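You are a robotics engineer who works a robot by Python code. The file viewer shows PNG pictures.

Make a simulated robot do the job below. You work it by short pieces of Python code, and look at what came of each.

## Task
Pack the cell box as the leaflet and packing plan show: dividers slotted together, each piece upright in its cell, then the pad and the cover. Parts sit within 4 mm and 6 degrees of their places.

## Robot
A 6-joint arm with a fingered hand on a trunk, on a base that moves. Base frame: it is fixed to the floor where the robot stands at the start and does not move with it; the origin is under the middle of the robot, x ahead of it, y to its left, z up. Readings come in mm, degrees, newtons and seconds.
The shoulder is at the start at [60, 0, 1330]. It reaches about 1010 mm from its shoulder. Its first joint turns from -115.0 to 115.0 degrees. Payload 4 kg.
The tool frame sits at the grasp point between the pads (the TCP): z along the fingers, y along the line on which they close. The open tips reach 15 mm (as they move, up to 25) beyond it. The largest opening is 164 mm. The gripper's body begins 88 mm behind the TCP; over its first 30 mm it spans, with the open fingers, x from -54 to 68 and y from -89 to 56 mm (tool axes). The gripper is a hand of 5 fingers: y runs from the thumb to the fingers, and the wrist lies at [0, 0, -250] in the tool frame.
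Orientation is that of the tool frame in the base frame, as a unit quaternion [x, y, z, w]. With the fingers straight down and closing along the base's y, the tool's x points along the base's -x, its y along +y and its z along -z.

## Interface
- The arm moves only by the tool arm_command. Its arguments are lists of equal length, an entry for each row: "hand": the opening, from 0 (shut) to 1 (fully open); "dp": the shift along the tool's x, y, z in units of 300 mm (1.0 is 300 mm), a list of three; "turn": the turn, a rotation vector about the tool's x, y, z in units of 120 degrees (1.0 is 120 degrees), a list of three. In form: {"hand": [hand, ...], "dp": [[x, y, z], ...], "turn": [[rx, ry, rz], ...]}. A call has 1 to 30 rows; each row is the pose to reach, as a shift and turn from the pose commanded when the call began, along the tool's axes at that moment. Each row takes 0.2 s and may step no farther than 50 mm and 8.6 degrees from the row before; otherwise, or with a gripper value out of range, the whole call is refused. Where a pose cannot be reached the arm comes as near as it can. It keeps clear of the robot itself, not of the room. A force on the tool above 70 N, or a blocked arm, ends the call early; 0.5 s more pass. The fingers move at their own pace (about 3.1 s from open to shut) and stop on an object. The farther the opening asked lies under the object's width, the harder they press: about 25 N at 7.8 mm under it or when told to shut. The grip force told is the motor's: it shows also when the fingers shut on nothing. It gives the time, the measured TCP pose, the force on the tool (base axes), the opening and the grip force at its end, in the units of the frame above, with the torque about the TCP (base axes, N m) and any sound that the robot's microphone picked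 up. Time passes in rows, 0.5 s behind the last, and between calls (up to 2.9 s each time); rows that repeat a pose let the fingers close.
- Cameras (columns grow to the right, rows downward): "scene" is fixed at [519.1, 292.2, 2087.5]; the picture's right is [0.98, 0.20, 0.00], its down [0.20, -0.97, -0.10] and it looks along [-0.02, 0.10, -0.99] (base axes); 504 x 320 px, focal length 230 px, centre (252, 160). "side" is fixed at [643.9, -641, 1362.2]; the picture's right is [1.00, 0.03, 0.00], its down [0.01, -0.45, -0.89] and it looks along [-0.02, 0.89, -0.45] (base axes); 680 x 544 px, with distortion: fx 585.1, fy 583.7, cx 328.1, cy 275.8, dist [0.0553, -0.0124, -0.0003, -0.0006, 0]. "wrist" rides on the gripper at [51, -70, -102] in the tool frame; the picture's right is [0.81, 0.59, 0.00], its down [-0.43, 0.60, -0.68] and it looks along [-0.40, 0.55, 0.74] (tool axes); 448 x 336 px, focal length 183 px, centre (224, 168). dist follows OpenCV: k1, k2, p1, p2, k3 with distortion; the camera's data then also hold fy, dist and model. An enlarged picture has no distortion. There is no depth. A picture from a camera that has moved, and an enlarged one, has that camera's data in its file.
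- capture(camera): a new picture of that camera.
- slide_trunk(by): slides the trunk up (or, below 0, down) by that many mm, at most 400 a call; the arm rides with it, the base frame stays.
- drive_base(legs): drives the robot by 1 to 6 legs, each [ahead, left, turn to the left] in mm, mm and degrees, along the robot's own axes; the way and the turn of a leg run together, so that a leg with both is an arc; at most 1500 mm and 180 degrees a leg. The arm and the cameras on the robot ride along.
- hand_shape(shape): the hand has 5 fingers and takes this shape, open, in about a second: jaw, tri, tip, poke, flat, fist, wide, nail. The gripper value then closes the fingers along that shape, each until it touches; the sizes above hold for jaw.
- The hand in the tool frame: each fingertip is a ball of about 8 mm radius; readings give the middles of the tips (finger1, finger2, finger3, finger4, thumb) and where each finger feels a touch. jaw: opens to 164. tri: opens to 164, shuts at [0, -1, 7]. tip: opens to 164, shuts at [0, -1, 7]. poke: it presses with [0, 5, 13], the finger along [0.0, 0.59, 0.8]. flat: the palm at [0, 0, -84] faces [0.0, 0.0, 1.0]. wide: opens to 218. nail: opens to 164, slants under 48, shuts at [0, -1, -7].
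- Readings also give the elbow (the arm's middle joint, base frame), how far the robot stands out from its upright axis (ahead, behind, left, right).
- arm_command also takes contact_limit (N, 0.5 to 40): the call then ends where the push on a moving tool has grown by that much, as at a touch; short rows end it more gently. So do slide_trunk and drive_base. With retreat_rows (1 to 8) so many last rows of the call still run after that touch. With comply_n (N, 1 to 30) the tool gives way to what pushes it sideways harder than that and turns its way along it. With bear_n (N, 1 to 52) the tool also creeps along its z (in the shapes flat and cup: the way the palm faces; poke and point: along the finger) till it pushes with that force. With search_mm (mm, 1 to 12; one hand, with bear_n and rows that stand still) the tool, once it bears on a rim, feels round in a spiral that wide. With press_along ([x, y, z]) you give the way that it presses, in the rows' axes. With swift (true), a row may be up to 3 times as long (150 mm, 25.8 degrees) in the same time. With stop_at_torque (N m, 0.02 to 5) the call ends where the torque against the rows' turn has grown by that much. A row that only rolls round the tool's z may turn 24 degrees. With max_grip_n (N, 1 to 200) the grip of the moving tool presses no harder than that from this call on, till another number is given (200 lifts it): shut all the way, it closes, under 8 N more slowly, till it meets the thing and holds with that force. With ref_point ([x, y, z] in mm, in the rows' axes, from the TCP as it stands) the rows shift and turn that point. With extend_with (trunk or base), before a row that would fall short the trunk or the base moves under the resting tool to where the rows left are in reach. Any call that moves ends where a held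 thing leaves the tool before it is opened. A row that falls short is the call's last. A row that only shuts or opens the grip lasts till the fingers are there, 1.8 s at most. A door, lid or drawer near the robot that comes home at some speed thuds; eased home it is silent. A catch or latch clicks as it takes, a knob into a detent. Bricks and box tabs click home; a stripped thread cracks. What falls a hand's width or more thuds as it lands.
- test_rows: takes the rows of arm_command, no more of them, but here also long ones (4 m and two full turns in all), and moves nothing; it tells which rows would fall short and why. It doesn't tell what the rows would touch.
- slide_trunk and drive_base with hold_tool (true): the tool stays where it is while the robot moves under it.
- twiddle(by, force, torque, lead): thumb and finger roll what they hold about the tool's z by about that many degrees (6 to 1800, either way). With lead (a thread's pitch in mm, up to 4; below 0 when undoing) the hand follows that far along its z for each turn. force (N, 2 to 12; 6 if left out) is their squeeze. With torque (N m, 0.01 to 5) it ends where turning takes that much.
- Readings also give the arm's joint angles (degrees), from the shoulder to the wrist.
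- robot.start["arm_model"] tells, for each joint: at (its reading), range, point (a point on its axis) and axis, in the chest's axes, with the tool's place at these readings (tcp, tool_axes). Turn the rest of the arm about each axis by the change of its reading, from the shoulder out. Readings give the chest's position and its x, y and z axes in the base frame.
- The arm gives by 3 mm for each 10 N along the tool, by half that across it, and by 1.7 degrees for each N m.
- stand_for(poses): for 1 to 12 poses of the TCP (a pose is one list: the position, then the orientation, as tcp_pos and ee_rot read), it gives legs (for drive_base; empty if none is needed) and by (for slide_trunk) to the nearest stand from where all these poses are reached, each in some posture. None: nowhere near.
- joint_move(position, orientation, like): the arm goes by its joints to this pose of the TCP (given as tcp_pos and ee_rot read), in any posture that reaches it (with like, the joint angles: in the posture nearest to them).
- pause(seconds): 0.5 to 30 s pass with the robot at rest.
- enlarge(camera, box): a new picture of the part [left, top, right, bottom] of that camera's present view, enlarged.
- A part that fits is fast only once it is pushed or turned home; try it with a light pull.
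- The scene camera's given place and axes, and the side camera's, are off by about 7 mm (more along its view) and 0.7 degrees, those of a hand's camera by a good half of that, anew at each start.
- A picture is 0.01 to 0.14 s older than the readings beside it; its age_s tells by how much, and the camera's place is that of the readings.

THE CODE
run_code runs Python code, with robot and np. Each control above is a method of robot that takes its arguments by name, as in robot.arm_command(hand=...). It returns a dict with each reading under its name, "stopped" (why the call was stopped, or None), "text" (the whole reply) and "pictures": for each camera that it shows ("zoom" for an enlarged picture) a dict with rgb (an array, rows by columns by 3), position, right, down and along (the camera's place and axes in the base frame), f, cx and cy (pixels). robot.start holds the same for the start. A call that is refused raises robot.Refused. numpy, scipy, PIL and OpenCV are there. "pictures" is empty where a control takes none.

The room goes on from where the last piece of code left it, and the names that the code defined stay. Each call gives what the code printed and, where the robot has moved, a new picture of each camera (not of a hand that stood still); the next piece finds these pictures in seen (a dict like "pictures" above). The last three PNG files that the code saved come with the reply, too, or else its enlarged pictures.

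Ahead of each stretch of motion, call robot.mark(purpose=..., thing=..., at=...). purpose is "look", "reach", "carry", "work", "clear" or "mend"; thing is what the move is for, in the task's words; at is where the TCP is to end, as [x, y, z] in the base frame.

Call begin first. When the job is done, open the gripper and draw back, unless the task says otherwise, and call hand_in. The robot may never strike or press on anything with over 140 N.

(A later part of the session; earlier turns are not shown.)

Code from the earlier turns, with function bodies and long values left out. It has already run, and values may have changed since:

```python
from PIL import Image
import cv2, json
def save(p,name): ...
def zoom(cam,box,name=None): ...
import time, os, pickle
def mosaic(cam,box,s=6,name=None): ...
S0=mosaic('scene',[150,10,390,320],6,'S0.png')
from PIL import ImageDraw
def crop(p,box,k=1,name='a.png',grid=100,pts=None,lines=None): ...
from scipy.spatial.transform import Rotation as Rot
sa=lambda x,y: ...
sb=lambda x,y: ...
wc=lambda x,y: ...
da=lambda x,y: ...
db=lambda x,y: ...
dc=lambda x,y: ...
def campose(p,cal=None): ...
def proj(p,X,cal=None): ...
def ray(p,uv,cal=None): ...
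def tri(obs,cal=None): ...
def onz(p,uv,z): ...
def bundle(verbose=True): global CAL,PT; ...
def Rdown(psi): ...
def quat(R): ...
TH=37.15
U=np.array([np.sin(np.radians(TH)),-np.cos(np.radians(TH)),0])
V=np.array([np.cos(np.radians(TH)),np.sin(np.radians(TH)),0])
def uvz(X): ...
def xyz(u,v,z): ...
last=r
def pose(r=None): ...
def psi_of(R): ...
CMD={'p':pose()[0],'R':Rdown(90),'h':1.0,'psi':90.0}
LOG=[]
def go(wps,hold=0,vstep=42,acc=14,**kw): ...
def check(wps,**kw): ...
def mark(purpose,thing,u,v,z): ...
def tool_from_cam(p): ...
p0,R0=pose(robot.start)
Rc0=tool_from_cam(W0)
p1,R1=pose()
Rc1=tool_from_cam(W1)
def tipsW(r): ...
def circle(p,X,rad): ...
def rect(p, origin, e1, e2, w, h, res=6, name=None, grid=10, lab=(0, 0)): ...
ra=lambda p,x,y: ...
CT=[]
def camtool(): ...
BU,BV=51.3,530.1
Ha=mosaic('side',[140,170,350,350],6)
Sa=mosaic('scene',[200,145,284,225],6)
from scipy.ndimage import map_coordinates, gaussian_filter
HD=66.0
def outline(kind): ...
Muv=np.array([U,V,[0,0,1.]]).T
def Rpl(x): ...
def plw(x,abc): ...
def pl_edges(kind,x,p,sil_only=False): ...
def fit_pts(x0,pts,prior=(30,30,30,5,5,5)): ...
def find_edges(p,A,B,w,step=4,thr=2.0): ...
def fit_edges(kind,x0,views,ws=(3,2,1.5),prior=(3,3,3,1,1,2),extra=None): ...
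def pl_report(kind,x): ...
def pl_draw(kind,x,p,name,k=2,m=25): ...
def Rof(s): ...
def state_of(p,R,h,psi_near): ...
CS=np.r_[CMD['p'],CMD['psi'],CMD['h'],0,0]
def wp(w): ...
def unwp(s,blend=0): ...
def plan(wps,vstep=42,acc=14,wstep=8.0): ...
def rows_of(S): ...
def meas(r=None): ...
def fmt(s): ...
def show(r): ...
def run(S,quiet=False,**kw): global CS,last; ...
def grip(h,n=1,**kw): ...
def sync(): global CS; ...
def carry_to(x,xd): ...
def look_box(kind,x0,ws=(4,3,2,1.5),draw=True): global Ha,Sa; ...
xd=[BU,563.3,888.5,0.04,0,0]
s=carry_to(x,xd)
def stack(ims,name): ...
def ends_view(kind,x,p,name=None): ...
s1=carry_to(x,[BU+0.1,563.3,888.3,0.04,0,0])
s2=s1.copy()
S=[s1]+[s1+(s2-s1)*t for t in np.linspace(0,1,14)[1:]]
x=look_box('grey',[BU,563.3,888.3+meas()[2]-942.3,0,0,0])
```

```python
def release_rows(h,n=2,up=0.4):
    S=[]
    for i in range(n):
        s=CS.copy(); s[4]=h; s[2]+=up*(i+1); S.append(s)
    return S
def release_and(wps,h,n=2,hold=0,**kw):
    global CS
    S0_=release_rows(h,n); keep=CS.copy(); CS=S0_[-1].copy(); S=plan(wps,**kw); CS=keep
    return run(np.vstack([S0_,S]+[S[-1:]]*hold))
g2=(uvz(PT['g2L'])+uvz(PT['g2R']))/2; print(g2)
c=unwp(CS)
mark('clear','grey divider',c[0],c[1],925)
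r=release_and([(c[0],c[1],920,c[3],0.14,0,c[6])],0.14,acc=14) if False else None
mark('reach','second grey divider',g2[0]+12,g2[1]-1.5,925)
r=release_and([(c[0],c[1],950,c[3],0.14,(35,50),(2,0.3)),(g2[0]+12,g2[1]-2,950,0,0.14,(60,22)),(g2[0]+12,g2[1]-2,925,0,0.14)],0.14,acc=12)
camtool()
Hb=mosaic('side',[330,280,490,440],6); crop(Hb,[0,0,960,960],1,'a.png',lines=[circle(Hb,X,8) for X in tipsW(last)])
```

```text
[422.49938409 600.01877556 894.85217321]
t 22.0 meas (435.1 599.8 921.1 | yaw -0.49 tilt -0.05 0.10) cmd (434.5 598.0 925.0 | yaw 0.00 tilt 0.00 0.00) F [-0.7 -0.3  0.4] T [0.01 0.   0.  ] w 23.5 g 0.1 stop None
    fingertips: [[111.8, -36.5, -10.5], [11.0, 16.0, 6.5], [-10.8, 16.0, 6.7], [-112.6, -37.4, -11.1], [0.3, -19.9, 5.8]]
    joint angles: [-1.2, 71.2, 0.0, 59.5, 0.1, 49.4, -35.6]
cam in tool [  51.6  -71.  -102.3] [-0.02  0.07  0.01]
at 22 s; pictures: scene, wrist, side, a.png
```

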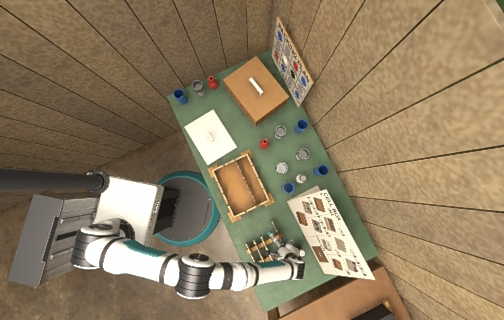

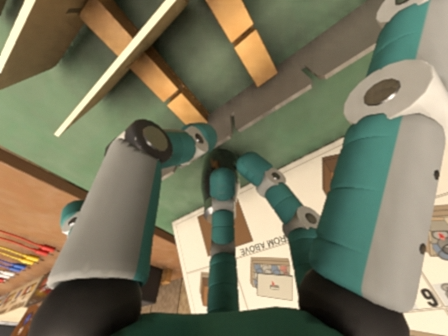

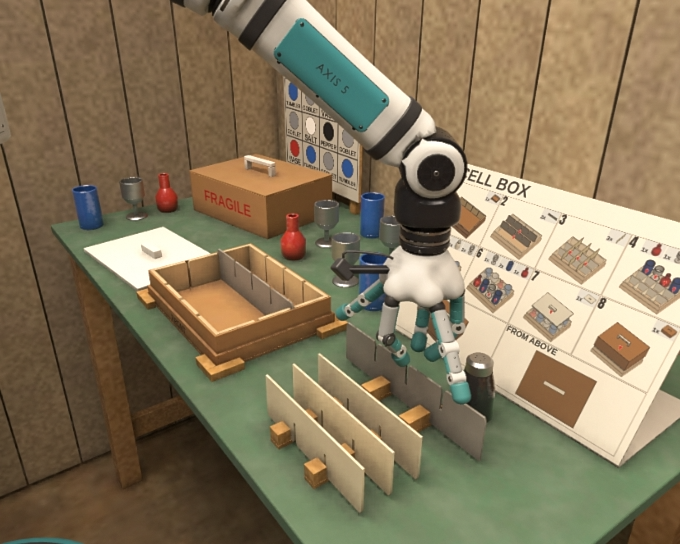

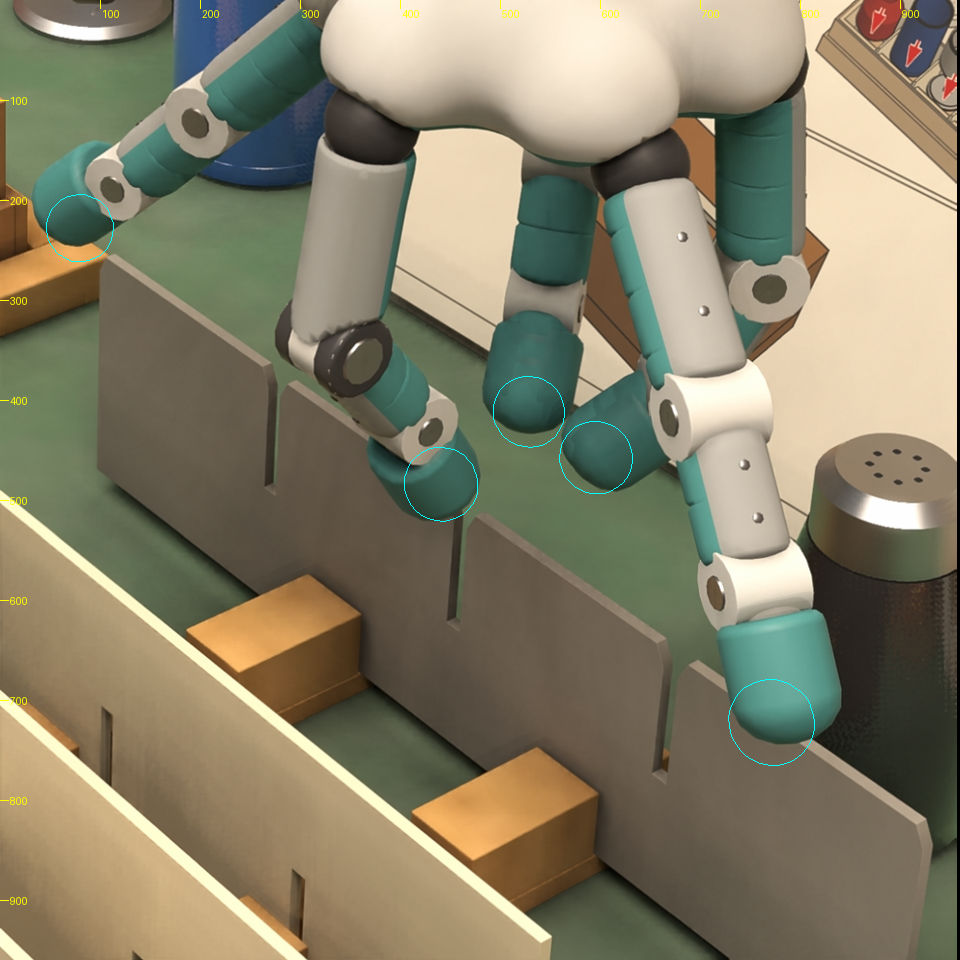

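```python
print(last['text'])
keepCS=CS.copy(); CS=wp(c); CS[4]=0.0
S0_=release_rows(0.14,2); CS=S0_[-1].copy()
S=plan([(c[0],c[1],950,c[3],0.14,(35,50),(2,0.3)),(g2[0]+12,g2[1]-2,950,0,0.14,(60,22)),(g2[0]+12,g2[1]-2,925,0,0.14)],acc=12)
CS=keepCS
for s in S: print(fmt(s),repr(s[4]))
Hc=mosaic('side',[400,300,560,460],5,'a.png'); Sc=mosaic('scene',[250,215,334,285],6); crop(Sc,[0,0,504,420],2,'b.png')
Wc=mosaic('wrist',[150,120,300,250],5,'c.png')
```

```text
time: 22.0
tcp_pos: [740.8, 15.4, 921.1]
ee_rot: [0.449, 0.894, 0.0, -0.001]
force: [-0.7, 0.4, 0.4]
ft_torque: [0.01, -0.01, 0.0]
width: 23.5
grasp_force: 0.1
shape: tri
fingertips: [[111.8, -36.5, -10.5], [11.0, 16.0, 6.5], [-10.8, 16.0, 6.7], [-112.6, -37.4, -11.1], [0.3, -19.9, 5.8]]
joint angles: [-1.2, 71.2, 0.0, 59.5, 0.1, 49.4, -35.6]
elbow: [404.6, 6.3, 1406.6]
joints allow a turn about the tool's z of: [200.0, -130.0]
trunk travel left (down, up): [-858.0, 132.0]
robot x, y, heading: [2.3, 0.1, -0.2]
stands out: [804.0, 308.0, 308.0, 308.0]
chest position: [2.5, 1.6, 1329.5]
chest axes: [[1.0, 0.0, -0.0025], [0.0, 1.0, -0.001], [0.0025, 0.001, 1.0]]
(65.4 560.5 891.8 | yaw -0.39 tilt 4.53 0.52) np.float64(0.14)
(65.4 560.5 909.1 | yaw -0.39 tilt 3.78 0.46) np.float64(0.14)
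(72.1 561.1 935.9 | yaw -0.38 tilt 2.57 0.35) np.float64(0.14)
(106.7 564.7 949.7 | yaw -0.34 tilt 1.79 0.27) np.float64(0.14)
(146.9 568.8 950.0 | yaw -0.30 tilt 1.56 0.23) np.float64(0.14)
(187.0 572.8 950.0 | yaw -0.26 tilt 1.34 0.20) np.float64(0.14)
(227.2 576.9 950.0 | yaw -0.22 tilt 1.12 0.17) np.float64(0.14)
(267.4 581.0 950.0 | yaw -0.18 tilt 0.91 0.14) np.float64(0.14)
(307.5 585.1 950.0 | yaw -0.13 tilt 0.69 0.10) np.float64(0.14)
(347.6 589.2 950.0 | yaw -0.09 tilt 0.47 0.07) np.float64(0.14)
(382.9 592.8 949.9 | yaw -0.05 tilt 0.28 0.04) np.float64(0.14)
(410.3 595.6 947.1 | yaw -0.03 tilt 0.13 0.02) np.float64(0.14)
(428.5 597.4 939.7 | yaw -0.01 tilt 0.03 0.00) np.float64(0.14)
(434.4 598.0 929.5 | yaw -0.00 tilt 0.00 0.00) np.float64(0.14)
(434.5 598.0 925.0 | yaw 0.00 tilt 0.00 0.00) np.float64(0.14)
at 22 s; pictures: a.png, b.png, c.png
```

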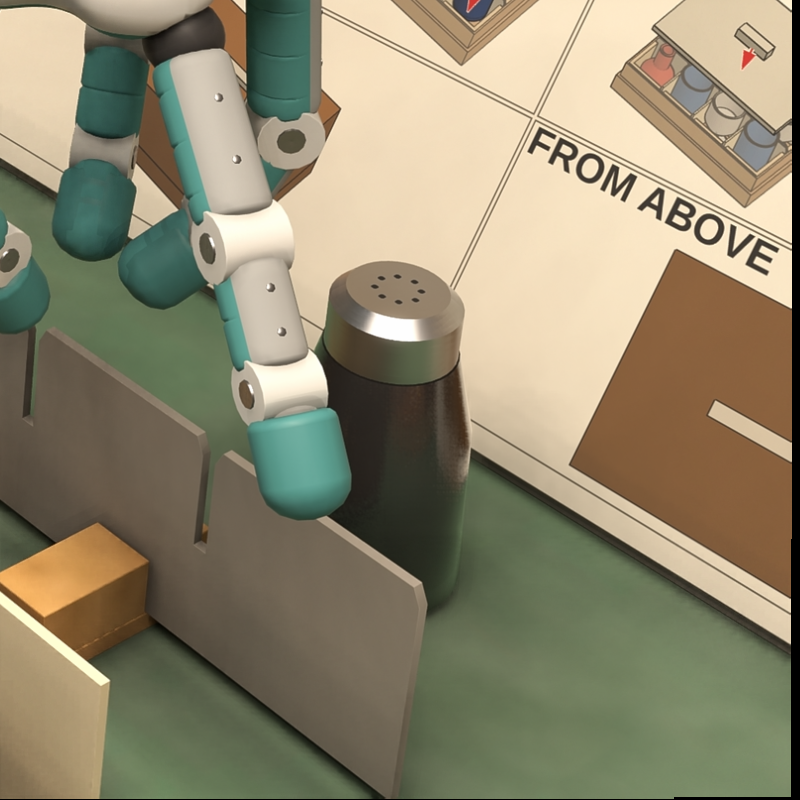

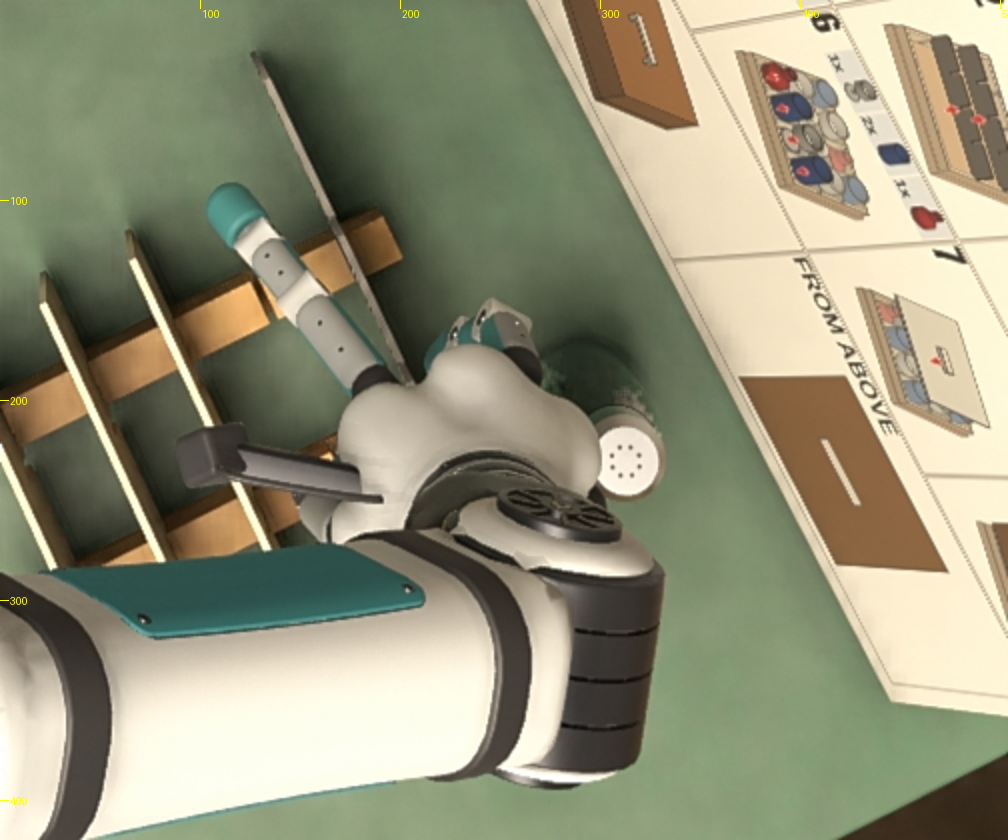

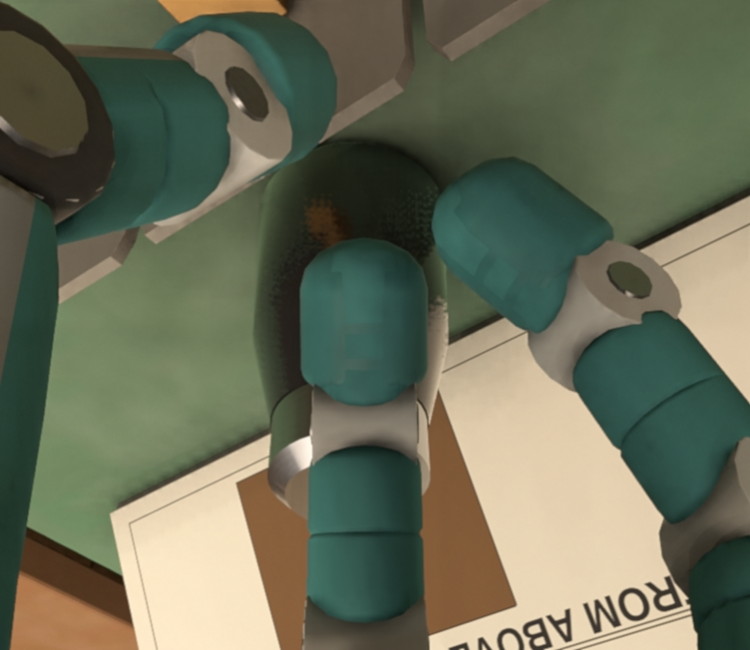

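```python
print('pepper',uvz(tri([(Hc,(398,289)),(Sc,(313,230.5))])).round(1),'was',uvz(PT['pepper']).round(1))
def diffpic(cam,ref,name=None,k=2):
    a=seen[cam]['rgb'].astype(int); b=ref[cam]['rgb'].astype(int); d=np.abs(a-b).max(-1)
    o=(a*0.5).astype(np.uint8); o[d>28]=(255,0,255)
    Image.fromarray(o).resize((o.shape[1]*k,o.shape[0]*k)).save(name)
diffpic('scene',robot.start['pictures'],'a.png')
Hg=mosaic('side',[335,310,495,470],6); Sg=mosaic('scene',[250,210,334,280],6)
xg=fit_edges('grey',[422.6,600,829,0,0,0],[Hg,Sg]); pl_report('grey',xg)
```

```text
pepper [488.1 666.3 915.1] was [429.5 660.5 915.4]
n [976, 122] med 0.17 sd [0.13 0.11 0.12 0.02 0.02 0.03]
pose [422.73 599.67 828.86   0.1    0.04  -0.15] | bottom ends [286.8 599.4 829. ] [558.6 599.9 828.8] top mid [422.8 599.8 894.9]
at 22 s; pictures: a.png
```

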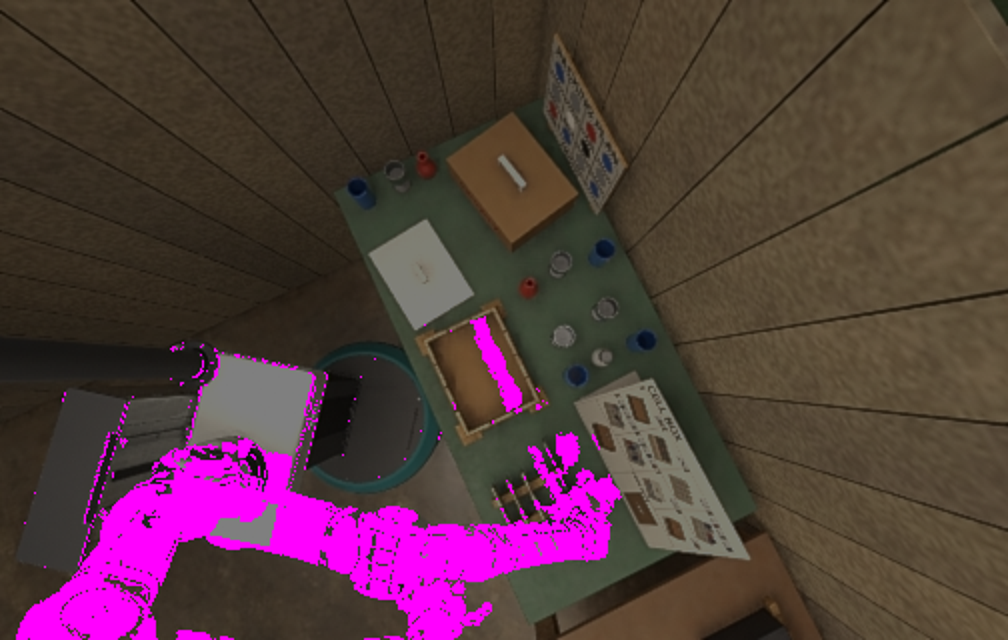

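```python
RCT=Rot.from_matrix([m for _,m in CT]+[R0.T@Rc0,R1.T@Rc1]).mean().as_matrix(); CTC=np.array([51.4,-70.6,-99.6])
_mc={}
def meas(r=None):
    key=last['time']
    if key not in _mc:
        c=robot.capture(camera='wrist')['pictures']['wrist']; Rc=tool_from_cam(c); Uu,_,Vt=np.linalg.svd(Rc); R=Uu@Vt@RCT.T
        _mc[key]=(c['position']-R@CTC,R)
    p,R=_mc[key]; return state_of(p,R,CS[4],CS[3])
def tipsW(r=None):
    m=meas(); return m[:3]+np.array(last['fingertips'])@Rof(m).T
def comp(w):
    """waypoint given as wanted true pose -> commanded, with the present offset"""
    off=CS-meas(); off[4]=0
    return unwp(wp(w)+off,w[5] if len(w)>5 else 0)
print(fmt(meas()))
mark('reach','second grey divider',434.7,598.3,889.5)
r=go([comp((434.7,598.3,889.5,0.1,0.14))],vstep=25,acc=10)
r=grip(0.0,1,max_grip_n=18)
```

```text
(434.9 599.3 923.8 | yaw -0.45 tilt -0.11 0.09)
t 23.3 meas (435.4 598.4 887.8 | yaw 0.16 tilt 0.13 -0.06) cmd (434.3 597.0 890.7 | yaw 0.55 tilt 0.11 -0.09) F [-0.1 -0.2 -0.5] T [-0.01  0.01  0.02] w 23.5 g 0.2 stop None
    fingertips: [[111.8, -36.5, -10.5], [11.0, 16.0, 6.5], [-10.8, 16.0, 6.7], [-112.6, -37.4, -11.1], [0.3, -19.9, 5.8]]
    joint angles: [-1.2, 75.2, 0.0, 57.1, 0.1, 47.4, -36.1]
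t 25.2 meas (435.4 598.8 888.3 | yaw 0.14 tilt 0.25 -0.11) cmd (434.3 597.0 890.7 | yaw 0.55 tilt 0.11 -0.09) F [ 0.   1.2 -0.3] T [0.01 0.01 0.02] w 1.1 g 18.2 stop None
    mean force: [0.18, 0.41, 0.2]
    fingertips: [[101.2, -32.8, -1.6], [6.0, 7.1, 7.5], [-5.9, 7.0, 6.6], [-102.2, -33.6, -1.6], [0.4, -6.0, 5.1]]
    touch: [-, [3.8, 3.9, 6.8], [-3.9, 3.6, 6.7], -, [0.2, -1.0, 5.0]]
    joint angles: [-1.2, 75.1, 0.0, 57.2, 0.1, 47.3, -36.1]
at 25 s; pictures: scene, wrist, side
```

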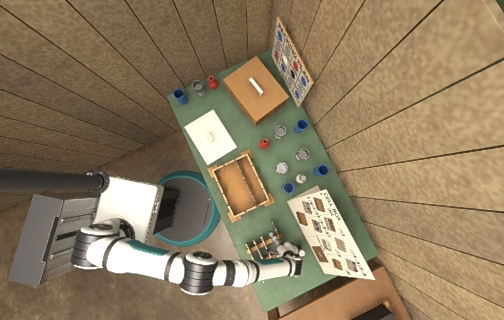

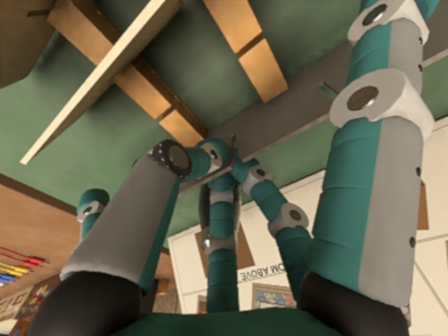

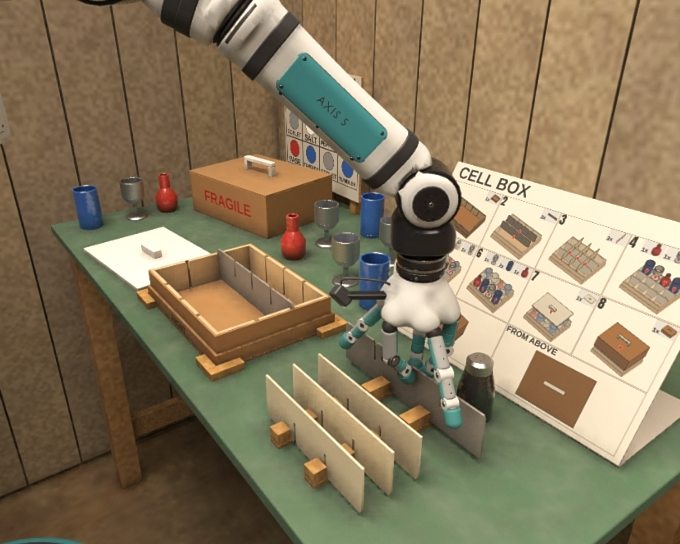

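```python
c=unwp(CS)
mark('carry','second grey divider',64,496,951)
r=go([(c[0],c[1],975,c[3],0,(35,45)),(63.8,492.8,975,0.4,0,(60,20)),(63.8,492.8,954,0.4,0)],acc=10,hold=1)
def guess_fit(kind,x0,views):
    # coarse search on silhouettes, then refine
    best=None
    for dr in (-3,0,3):
        for dv in (-1.5,1.5):
            x1=np.array(x0,float); x1[5]+=dr; x1[:3]+=Rpl(x1)@np.array([0,dv+dr*0.9,0])
            import io,contextlib
            with contextlib.redirect_stdout(io.StringIO()): xx=fit_edges(kind,x1,views,(10,6,4,2.5,1.5),prior=(5,5,5,2,2,3))
            sc=0
            for p in views:
                for a,b in pl_edges(kind,xx,p,sil_only=p['cam']=='scene'):
                    A,B=proj(p,plw(xx,a)),proj(p,plw(xx,b))
                    sc+=sum(abs((q-(A+t*(B-A)))@nn)<0.6 for t,q,nn in find_edges(p,A,B,2,thr=3))
            if best is None or sc>best[0]: best=(sc,xx)
    return best[1]
def look2(kind,x0):
    global Ha,Sa
    Ha=mosaic('side',[140,180,350,350],6); Sa=mosaic('scene',[200,145,284,225],6)
    x=guess_fit(kind,x0,[Ha,Sa]); x=fit_edges(kind,x,[Ha,Sa],(2,1.5)); pl_report(kind,x)
    pl_draw(kind,x,Ha,'a.png',1.5); stack([ends_view(kind,x,Sa),ends_view(kind,x,Ha)],'b.png'); return x
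m=uvz(meas()[:3])
x=look2('grey',[m[0]-12.7,m[1]+1,m[2]-59.4,0,0,0])
```

```text
t 28.8 meas (62.8 496.0 951.4 | yaw 0.18 tilt -0.10 -0.21) cmd (63.8 492.8 954.0 | yaw 0.40 tilt 0.00 0.00) F [-1.   0.6 -0.3] T [0.02 0.01 0.01] w 1.0 g 17.9 stop None
    fingertips: [[90.4, -29.1, 5.4], [5.3, 7.0, 8.1], [-6.2, 7.9, 7.9], [-88.7, -28.7, 5.0], [0.6, -4.2, 3.8]]
    touch: [-, [3.6, 4.1, 7.1], [-3.1, 5.0, 6.9], -, [-0.6, -0.4, 4.8]]
    joint angles: [-33.7, 42.2, 0.0, 116.8, -0.1, 21.0, -3.5]
n [388, 95] med 0.25 sd [0.31 0.12 0.16 0.03 0.04 0.07]
pose [ 55.12 488.09 893.64  -0.24  -1.26  -8.7 ] | bottom ends [-80.7 488.7 890.6] [191.  487.5 896.6] top mid [ 53.7 498.1 958.9]
at 29 s; pictures: scene, wrist, side, a.png, b.png
```

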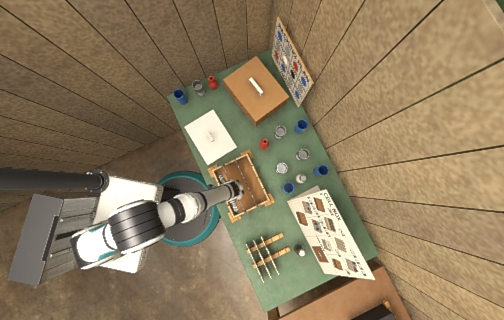

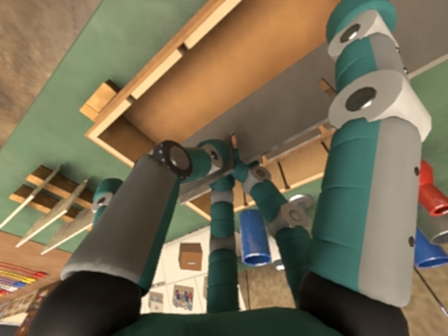

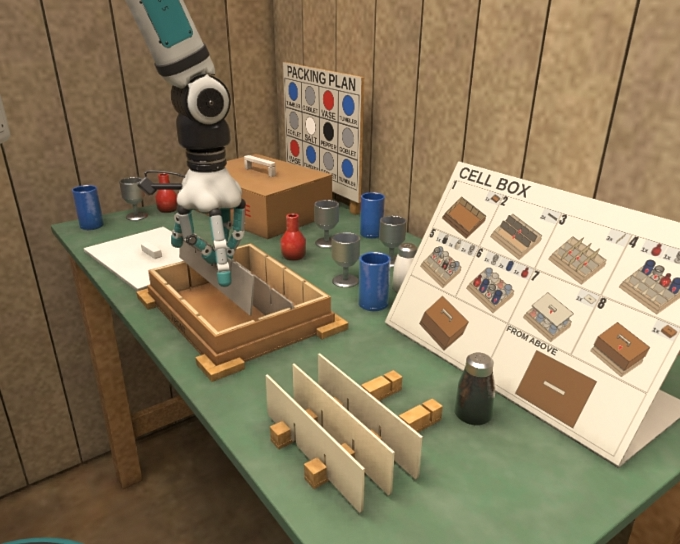

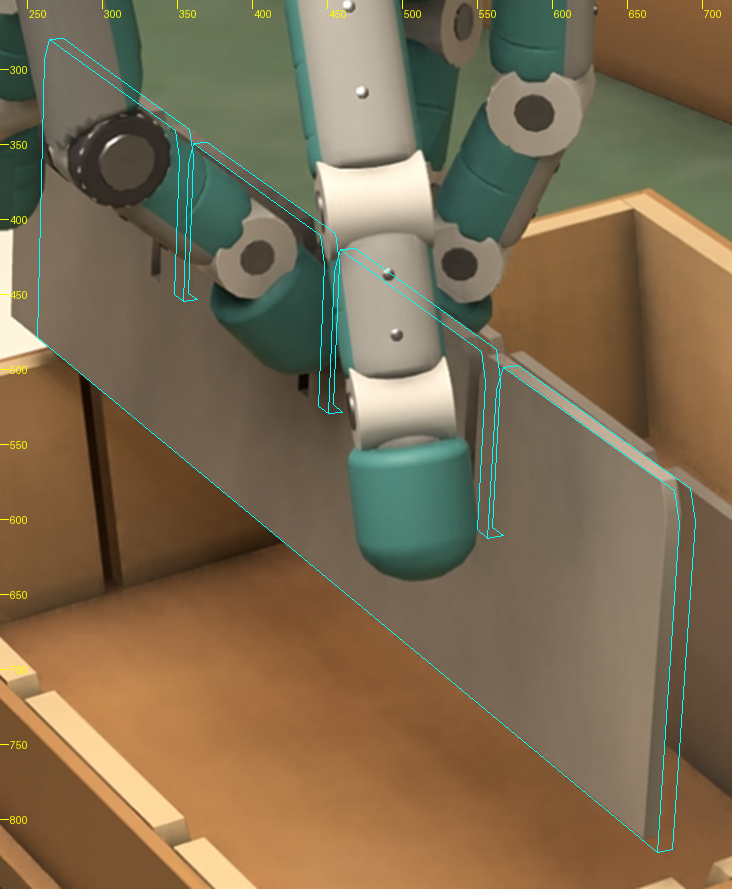

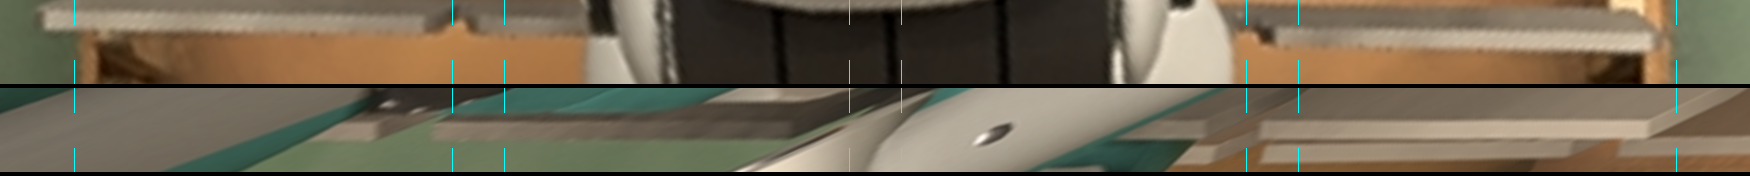

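```python
L=135.9
pts=[(Ha,(-L,-1.5,0),(238.7,464.7)),(Ha,(L,-1.5,0),(660,812.7)),(Ha,(L-2.4,-1.5,HD),(674.7,576)),(Ha,(70.5,-1.5,HD),(552.7,491.3)),
 (Sa,(-L+2.4,0,HD),proj(Sa,plw(x,(-138.9,-3.3,HD)))),(Sa,(L-2.4,0,HD),proj(Sa,plw(x,(129.1,0,HD))))]
x=fit_pts(x,pts); pl_report('grey',x)
x=fit_edges('grey',x,[Ha,Sa]); pl_report('grey',x)
pl_draw('grey',x,Ha,'a.png',1.5); stack([ends_view('grey',x,Sa),ends_view('grey',x,Ha)],'b.png')
```

```text
res [0.4 1.2 2.6 2.9 1.  0.7]
pose [ 49.33 486.54 895.32   0.55  -0.39  -8.35] | bottom ends [-86.6 485.2 894.4] [185.2 487.8 896.2] top mid [ 48.8 496.1 960.6]
n [551, 132] med 0.16 sd [0.2  0.08 0.1  0.02 0.03 0.05]
pose [ 49.33 486.73 895.27   0.5   -0.42  -8.48] | bottom ends [-86.6 485.6 894.3] [185.2 487.9 896.3] top mid [ 48.8 496.5 960.5]
at 29 s; pictures: a.png, b.png
```

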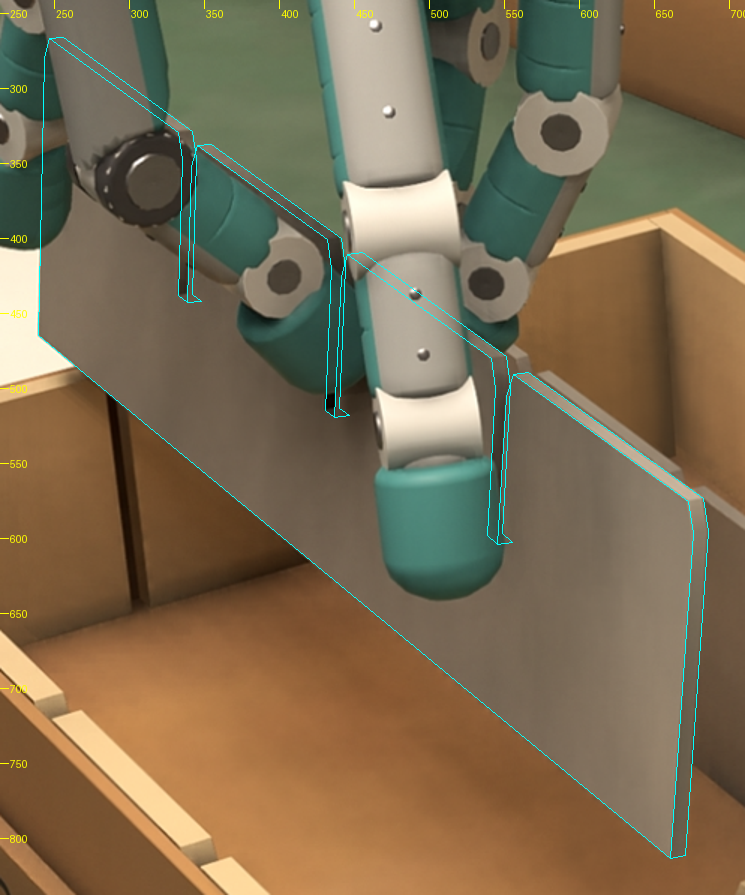

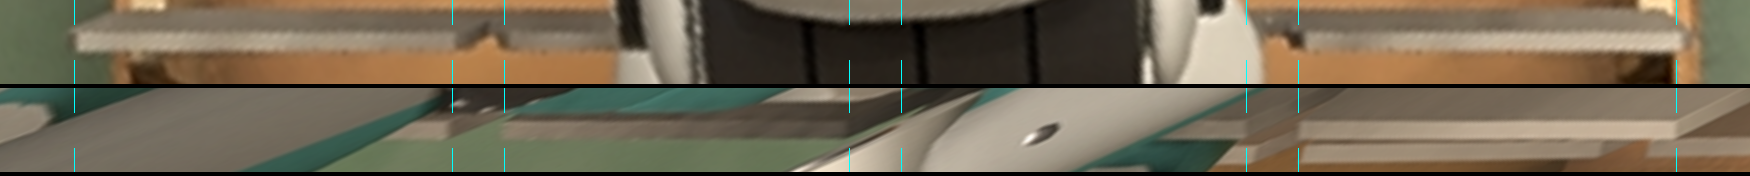

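```python
xd=[BU,497.05,889,0.04,0,0]
s=carry_to(x,xd); print(fmt(s))
mark('carry','second grey divider',*uvz(s[:3]))
r=go([unwp(s)],vstep=20,acc=6,hold=1)
def look3(kind,x0,ws=(5,3,2,1.5)):
    global Ha,Sa
    Ha=mosaic('side',[140,180,350,350],6); Sa=mosaic('scene',[200,145,284,225],6)
    x=fit_edges(kind,x0,[Ha,Sa],ws); pl_report(kind,x)
    pl_draw(kind,x,Ha,'a.png',1.5); stack([ends_view(kind,x,Sa),ends_view(kind,x,Ha)],'b.png'); return x
x=look3('grey',xd)
```

```text
(66.3 494.7 948.4 | yaw -0.02 tilt 8.48 0.43)
t 30.1 meas (64.6 497.6 946.8 | yaw -0.40 tilt 8.48 0.22) cmd (66.3 494.7 948.4 | yaw -0.02 tilt 8.48 0.43) F [ 0.4  0.3 -0.7] T [-0.01 -0.01 -0.02] w 1.0 g 18.2 stop None
    fingertips: [[90.4, -29.1, 5.4], [5.3, 7.0, 8.1], [-6.2, 7.9, 7.9], [-88.7, -28.7, 5.0], [0.6, -4.2, 3.8]]
    touch: [-, [2.3, 3.3, 7.2], [-2.6, 4.7, 7.0], -, [0.6, -0.7, 5.5]]
    joint angles: [-32.8, 41.0, 0.0, 122.5, 6.9, 8.0, -10.6]
n [351, 64] med 0.17 sd [0.36 0.13 0.17 0.04 0.05 0.05]
pose [ 54.32 497.81 890.17   0.02   0.07   2.25] | bottom ends [-81.6 497.8 890.3] [190.2 497.8 890. ] top mid [ 54.4 495.2 956.1]
at 30 s; pictures: scene, wrist, side, a.png, b.png
```

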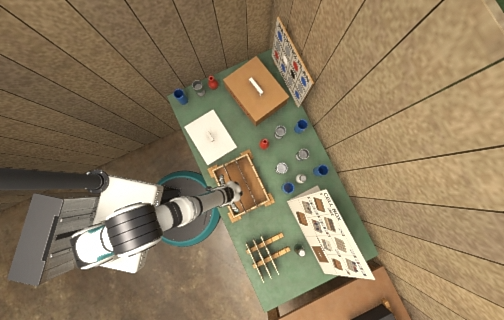

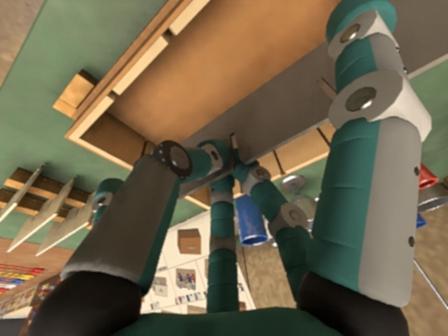

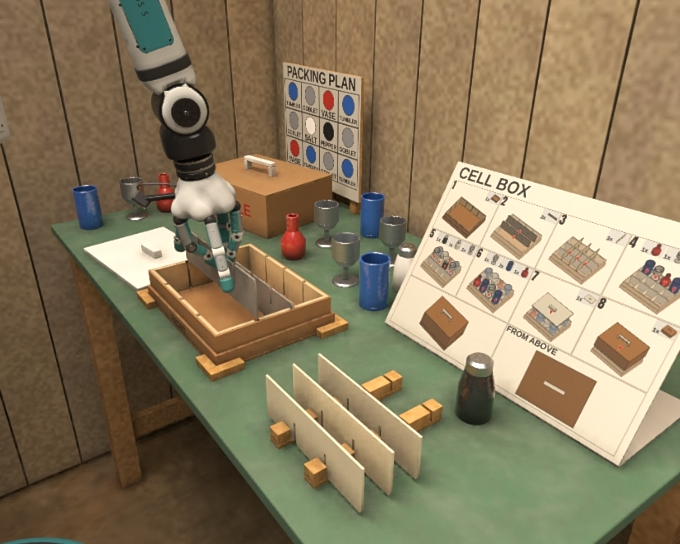

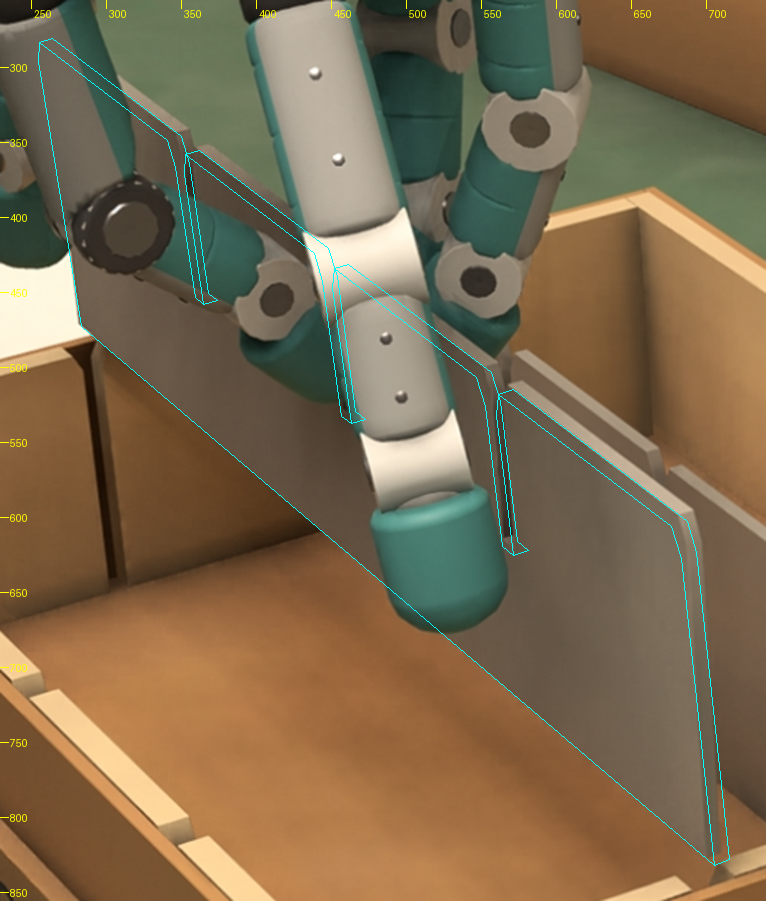

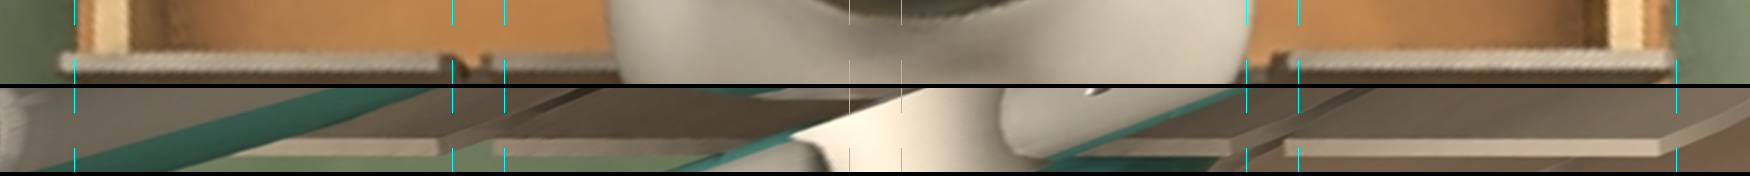

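```python
from scipy.optimize import differential_evolution
def grad(p,sig):
    key='G%g'%sig
    if key not in p:
        I=np.sqrt(p['rgb'].astype(np.float32))*16
        gx=gaussian_filter(I,(sig,sig,0),order=(0,1,0)); gy=gaussian_filter(I,(sig,sig,0),order=(1,0,0))
        p[key]=np.concatenate([gx,gy],-1)
    return p[key]
def global_fit(kind,x0,views,rng=(5,8,5,1.5,2,7),zmin=None,seed=0):
    x0=np.array(x0,float); data=[]; piv=np.array([0,0,50.])
    for p in views:
        P=[];N=[];Wt=[]
        for a,b in pl_edges(kind,x0,p,sil_only=False):
            A,B=proj(p,plw(x0,a)),proj(p,plw(x0,b)); Lp=np.linalg.norm(B-A)
            if p['cam']=='scene' and min(a[2],b[2])<HD-0.1: continue
            if Lp<2: continue
            n=max(1,int(Lp/(7 if p['cam']!='scene' else 4))); d=(B-A)/Lp
            along=abs(b[0]-a[0])>20
            for t in (np.arange(n)+.5)/n:
                q=a+t*(b-a)
                if zmin is not None and plw(x0,q)[2]<zmin: continue
                P.append(q); N.append([-d[1],d[0]]); Wt.append(1 if along else (6 if p['cam']=='scene' else 1.5))
        data.append((p,np.array(P)-piv,np.array(N),np.array(Wt),campose(p)))
    c0=x0[:3]+Rpl(x0)@piv
    def score(Xs,sig):
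        Xs=Xs.T; Rs=Rot.from_euler('ZYX',Xs[:,3:6],degrees=True).as_matrix(); tot=0
        for p,P,N,Wt,(o,Rc) in data:
            Xw=(np.einsum('sij,nj->sni',Rs,P)+Xs[:,None,:3])@Muv.T; q=(Xw-o)@Rc
            u=(p['cx']+p['f']*q[...,0]/q[...,2]-.5).astype(np.float32); v=(p['cy']+p['f']*q[...,1]/q[...,2]-.5).astype(np.float32)
            G=grad(p,sig if p['cam']!='scene' else sig*0.6)
            gx=cv2.remap(np.ascontiguousarray(G[...,:3]),u,v,cv2.INTER_LINEAR) if False else None
            if 'GX%g'%sig not in p: p['GX%g'%sig]=(np.ascontiguousarray(G[...,:3]),np.ascontiguousarray(G[...,3:]))
            gx,gy=[cv2.remap(g,u,v,cv2.INTER_LINEAR) for g in p['GX%g'%sig]]
            gn=np.linalg.norm(gx*N[None,:,:1]+gy*N[None,:,1:],axis=-1); gt=np.linalg.norm(-gx*N[None,:,1:]+gy*N[None,:,:1],axis=-1)
            tot=tot+(np.sqrt(np.clip(gn-2*gt,0,16))*Wt).sum(1)
        return -tot
    cen=np.r_[c0,x0[3:]]; out=[]
    for sd in range(3):
        s=differential_evolution(score,[(c-r_,c+r_) for c,r_ in zip(cen,rng)],args=(1.6,),vectorized=True,updating='deferred',popsize=40,maxiter=150,tol=1e-4,seed=seed+sd,polish=False,strategy='rand1bin' if sd else 'best1bin',mutation=(0.4,0.8),recombination=0.9)
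        out.append((s.fun,s.x))
    print('scores',[round(float(o[0])) for o in out]); y=min(out,key=lambda o:o[0])[1].copy(); y[:3]-=Rpl(y)@piv
    return y
def look4(kind,x0,new=True,rng=(5,8,5,1.5,2,7)):
    global Ha,Sa
    if new: Ha=mosaic('side',[140,180,350,350],6); Sa=mosaic('scene',[200,145,284,225],6)
    x=global_fit(kind,x0,[Ha,Sa],rng); x=fit_edges(kind,x,[Ha,Sa],(2,1.5)); pl_report(kind,x)
    pl_draw(kind,x,Ha,'a.png',1.5); stack([ends_view(kind,x,Sa),ends_view(kind,x,Ha)],'b.png'); return x
t=time.time(); x=look4('grey',xd,new=False); print(time.time()-t)
```

```text
scores [-1358, -1386, -1386]
n [547, 116] med 0.13 sd [0.21 0.08 0.1  0.02 0.03 0.04]
pose [ 52.12 497.83 890.09  -0.1   -0.08  -0.36] | bottom ends [-83.8 498.1 889.9] [188.  497.6 890.3] top mid [ 52.  498.2 956.1]
10.987590551376343
at 30 s; pictures: a.png, b.png
```

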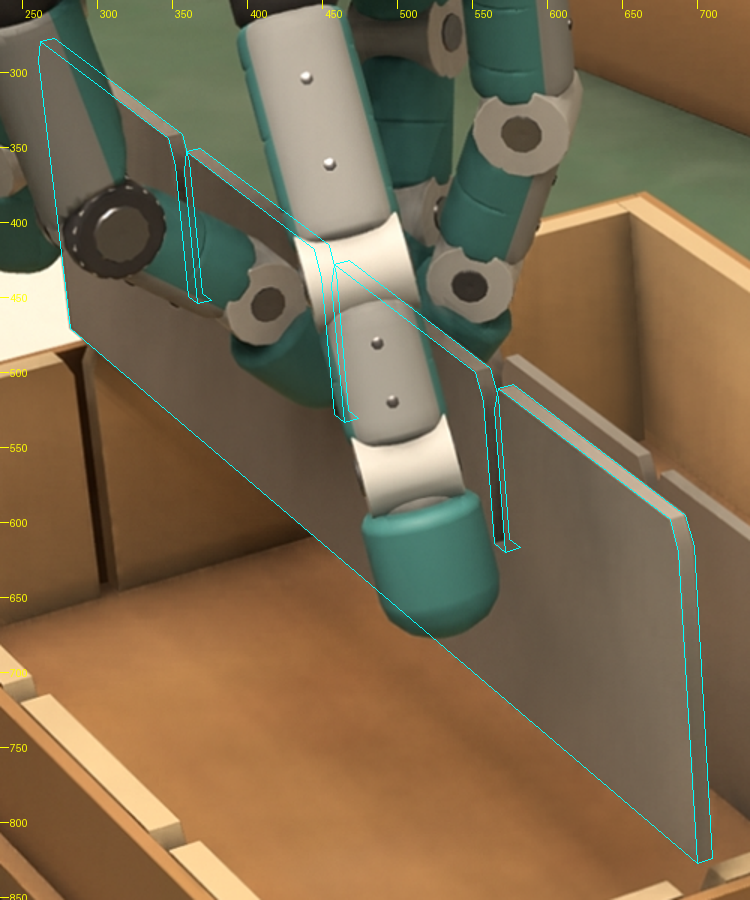

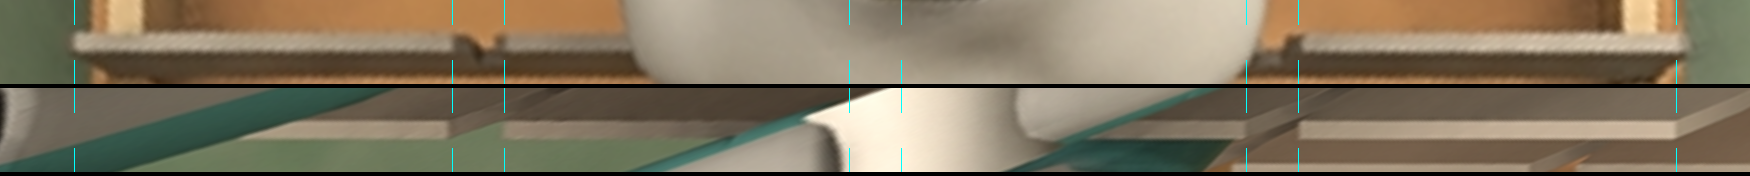

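```python
s1=carry_to(x,[BU,497.05,888.8,0.04,0,0]); s2=s1.copy(); s2[:3]+=xyz(-0.3,-0.5,-61.8)
mark('carry','second grey divider',*uvz(s2[:3]))
S=[s1]+[s1+(s2-s1)*t for t in np.linspace(0,1,14)[1:]]
z0=meas()[2]
r=run(S,contact_limit=4)
x=look4('grey',[BU,497.05,max(828,890.1+meas()[2]-z0),0,0,0],rng=(2,2,3,.6,1,2.5))
```

```text
t 33.5 meas (64.9 497.3 883.8 | yaw -0.18 tilt 8.58 0.28) cmd (65.2 493.0 885.3 | yaw 0.11 tilt 8.84 0.53) F [0.  0.  0.9] T [ 0.    0.04 -0.02] w 0.8 g 17.7 stop None
    fingertips: [[90.4, -29.1, 5.4], [5.3, 7.0, 8.1], [-6.2, 7.9, 7.9], [-90.6, -28.3, 5.3], [0.6, -4.2, 3.8]]
    touch: [-, [3.7, 5.3, 6.4], [-2.7, 5.3, 6.2], -, [-0.4, -0.6, 5.1]]
    joint angles: [-32.9, 51.0, 0.0, 118.5, 28.2, 2.2, -32.2]
scores [-1154, -1154, -1154]
n [402, 85] med 0.1 sd [0.29 0.12 0.15 0.03 0.05 0.05]
pose [ 51.51 496.09 828.12   0.02  -0.05  -1.02] | bottom ends [-84.4 496.  828. ] [187.4 496.2 828.2] top mid [ 51.5 497.3 894.1]
at 34 s; pictures: scene, wrist, side, a.png, b.png
```

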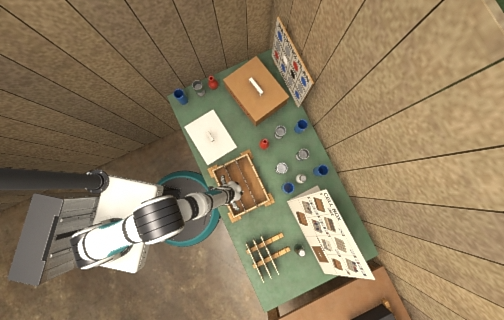

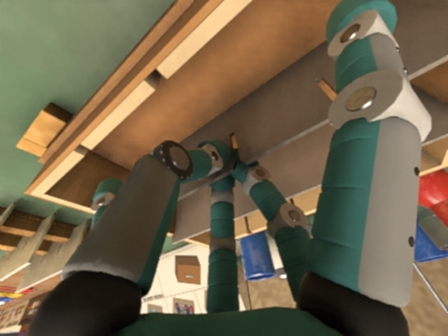

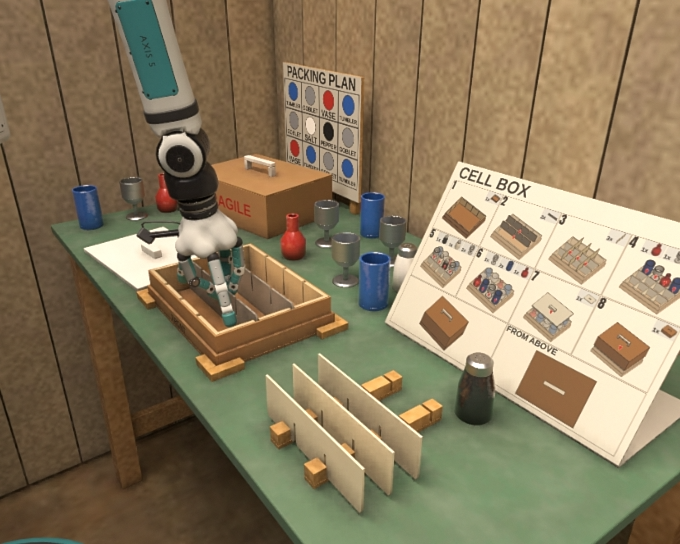

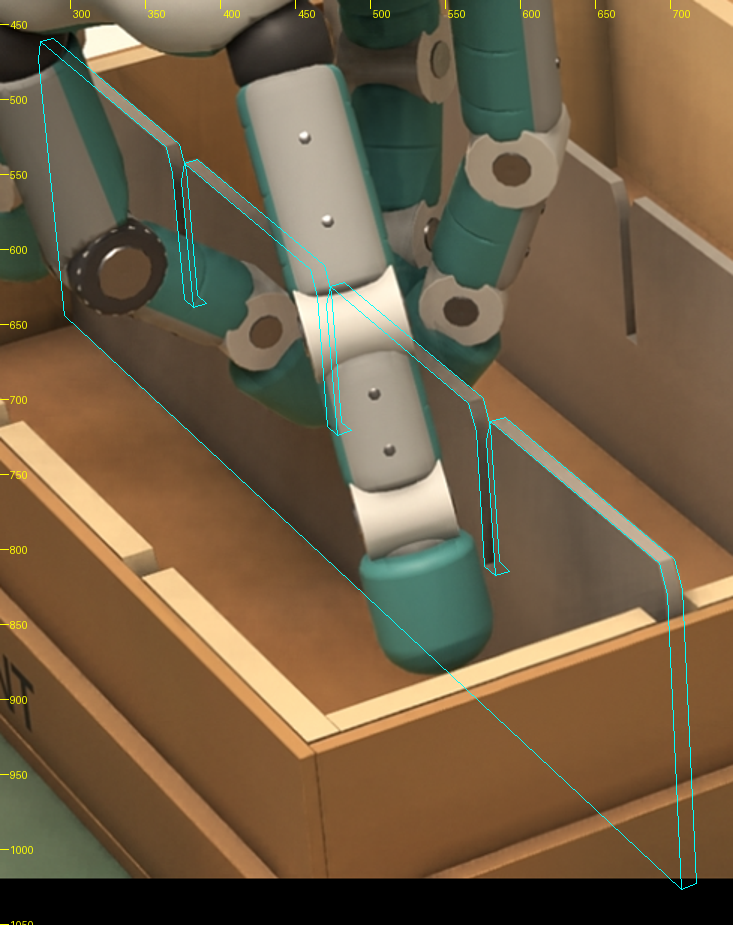

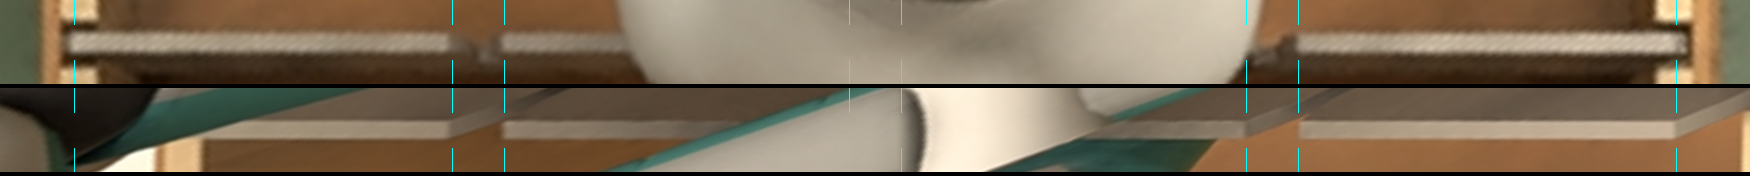

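```python
Ht=mosaic('side',[255,345,435,520],6); St=mosaic('scene',[235,215,319,290],6)
XT={}
for k,v in ((1,430.9),(2,473.1),(3,515.2)):
    XT[k]=fit_edges('tan',[434.8,v,829.2,0,0,0],[Ht,St],(2,1.5)); pl_report('tan',XT[k])
pl_draw('tan',XT[1],Ht,'a.png',1.2)
c=unwp(CS); t1=XT[1]
mark('reach','tan divider',t1[0],t1[1]-1.7,925)
r=release_and([(c[0],c[1],945,c[3],0.14,(30,50),(2,0.2)),(t1[0]-0.6,t1[1]-4,945,0.5,0.14,(60,18)),(t1[0]-0.6,t1[1]-4,925,0.5,0.14)],0.14,acc=12)
```

```text
n [858, 130] med 0.12 sd [0.12 0.07 0.13 0.02 0.03 0.02]
pose [435.14 430.68 829.43   0.1    0.06  -0.1 ] | bottom ends [332.5 430.5 829.5] [537.8 430.9 829.3] top mid [435.2 430.8 895.4]
n [866, 135] med 0.14 sd [0.11 0.08 0.12 0.02 0.03 0.03]
pose [434.85 473.17 829.4    0.14   0.13   0.19] | bottom ends [332.2 472.9 829.6] [537.5 473.4 829.2] top mid [435.  473.  895.4]
n [710, 119] med 0.14 sd [0.11 0.08 0.11 0.02 0.03 0.04]
pose [435.   515.08 829.23   0.12   0.08  -0.09] | bottom ends [332.3 514.9 829.4] [537.6 515.3 829.1] top mid [435.1 515.2 895.2]
t 38.3 meas (435.4 428.1 925.7 | yaw 0.14 tilt -0.12 -0.04) cmd (434.5 426.7 925.0 | yaw 0.50 tilt 0.00 0.00) F [-0.9  0.4 -0.6] T [-0.02  0.04  0.03] w 22.6 g 0.1 stop None
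    fingertips: [[112.0, -36.5, -10.2], [11.2, 15.9, 7.1], [-10.3, 16.2, 6.2], [-112.3, -35.4, -10.8], [0.5, -19.3, 7.5]]
    joint angles: [9.3, 54.4, 0.0, 95.1, 0.0, 30.5, -46.6]
at 38 s; pictures: scene, wrist, side, a.png
```

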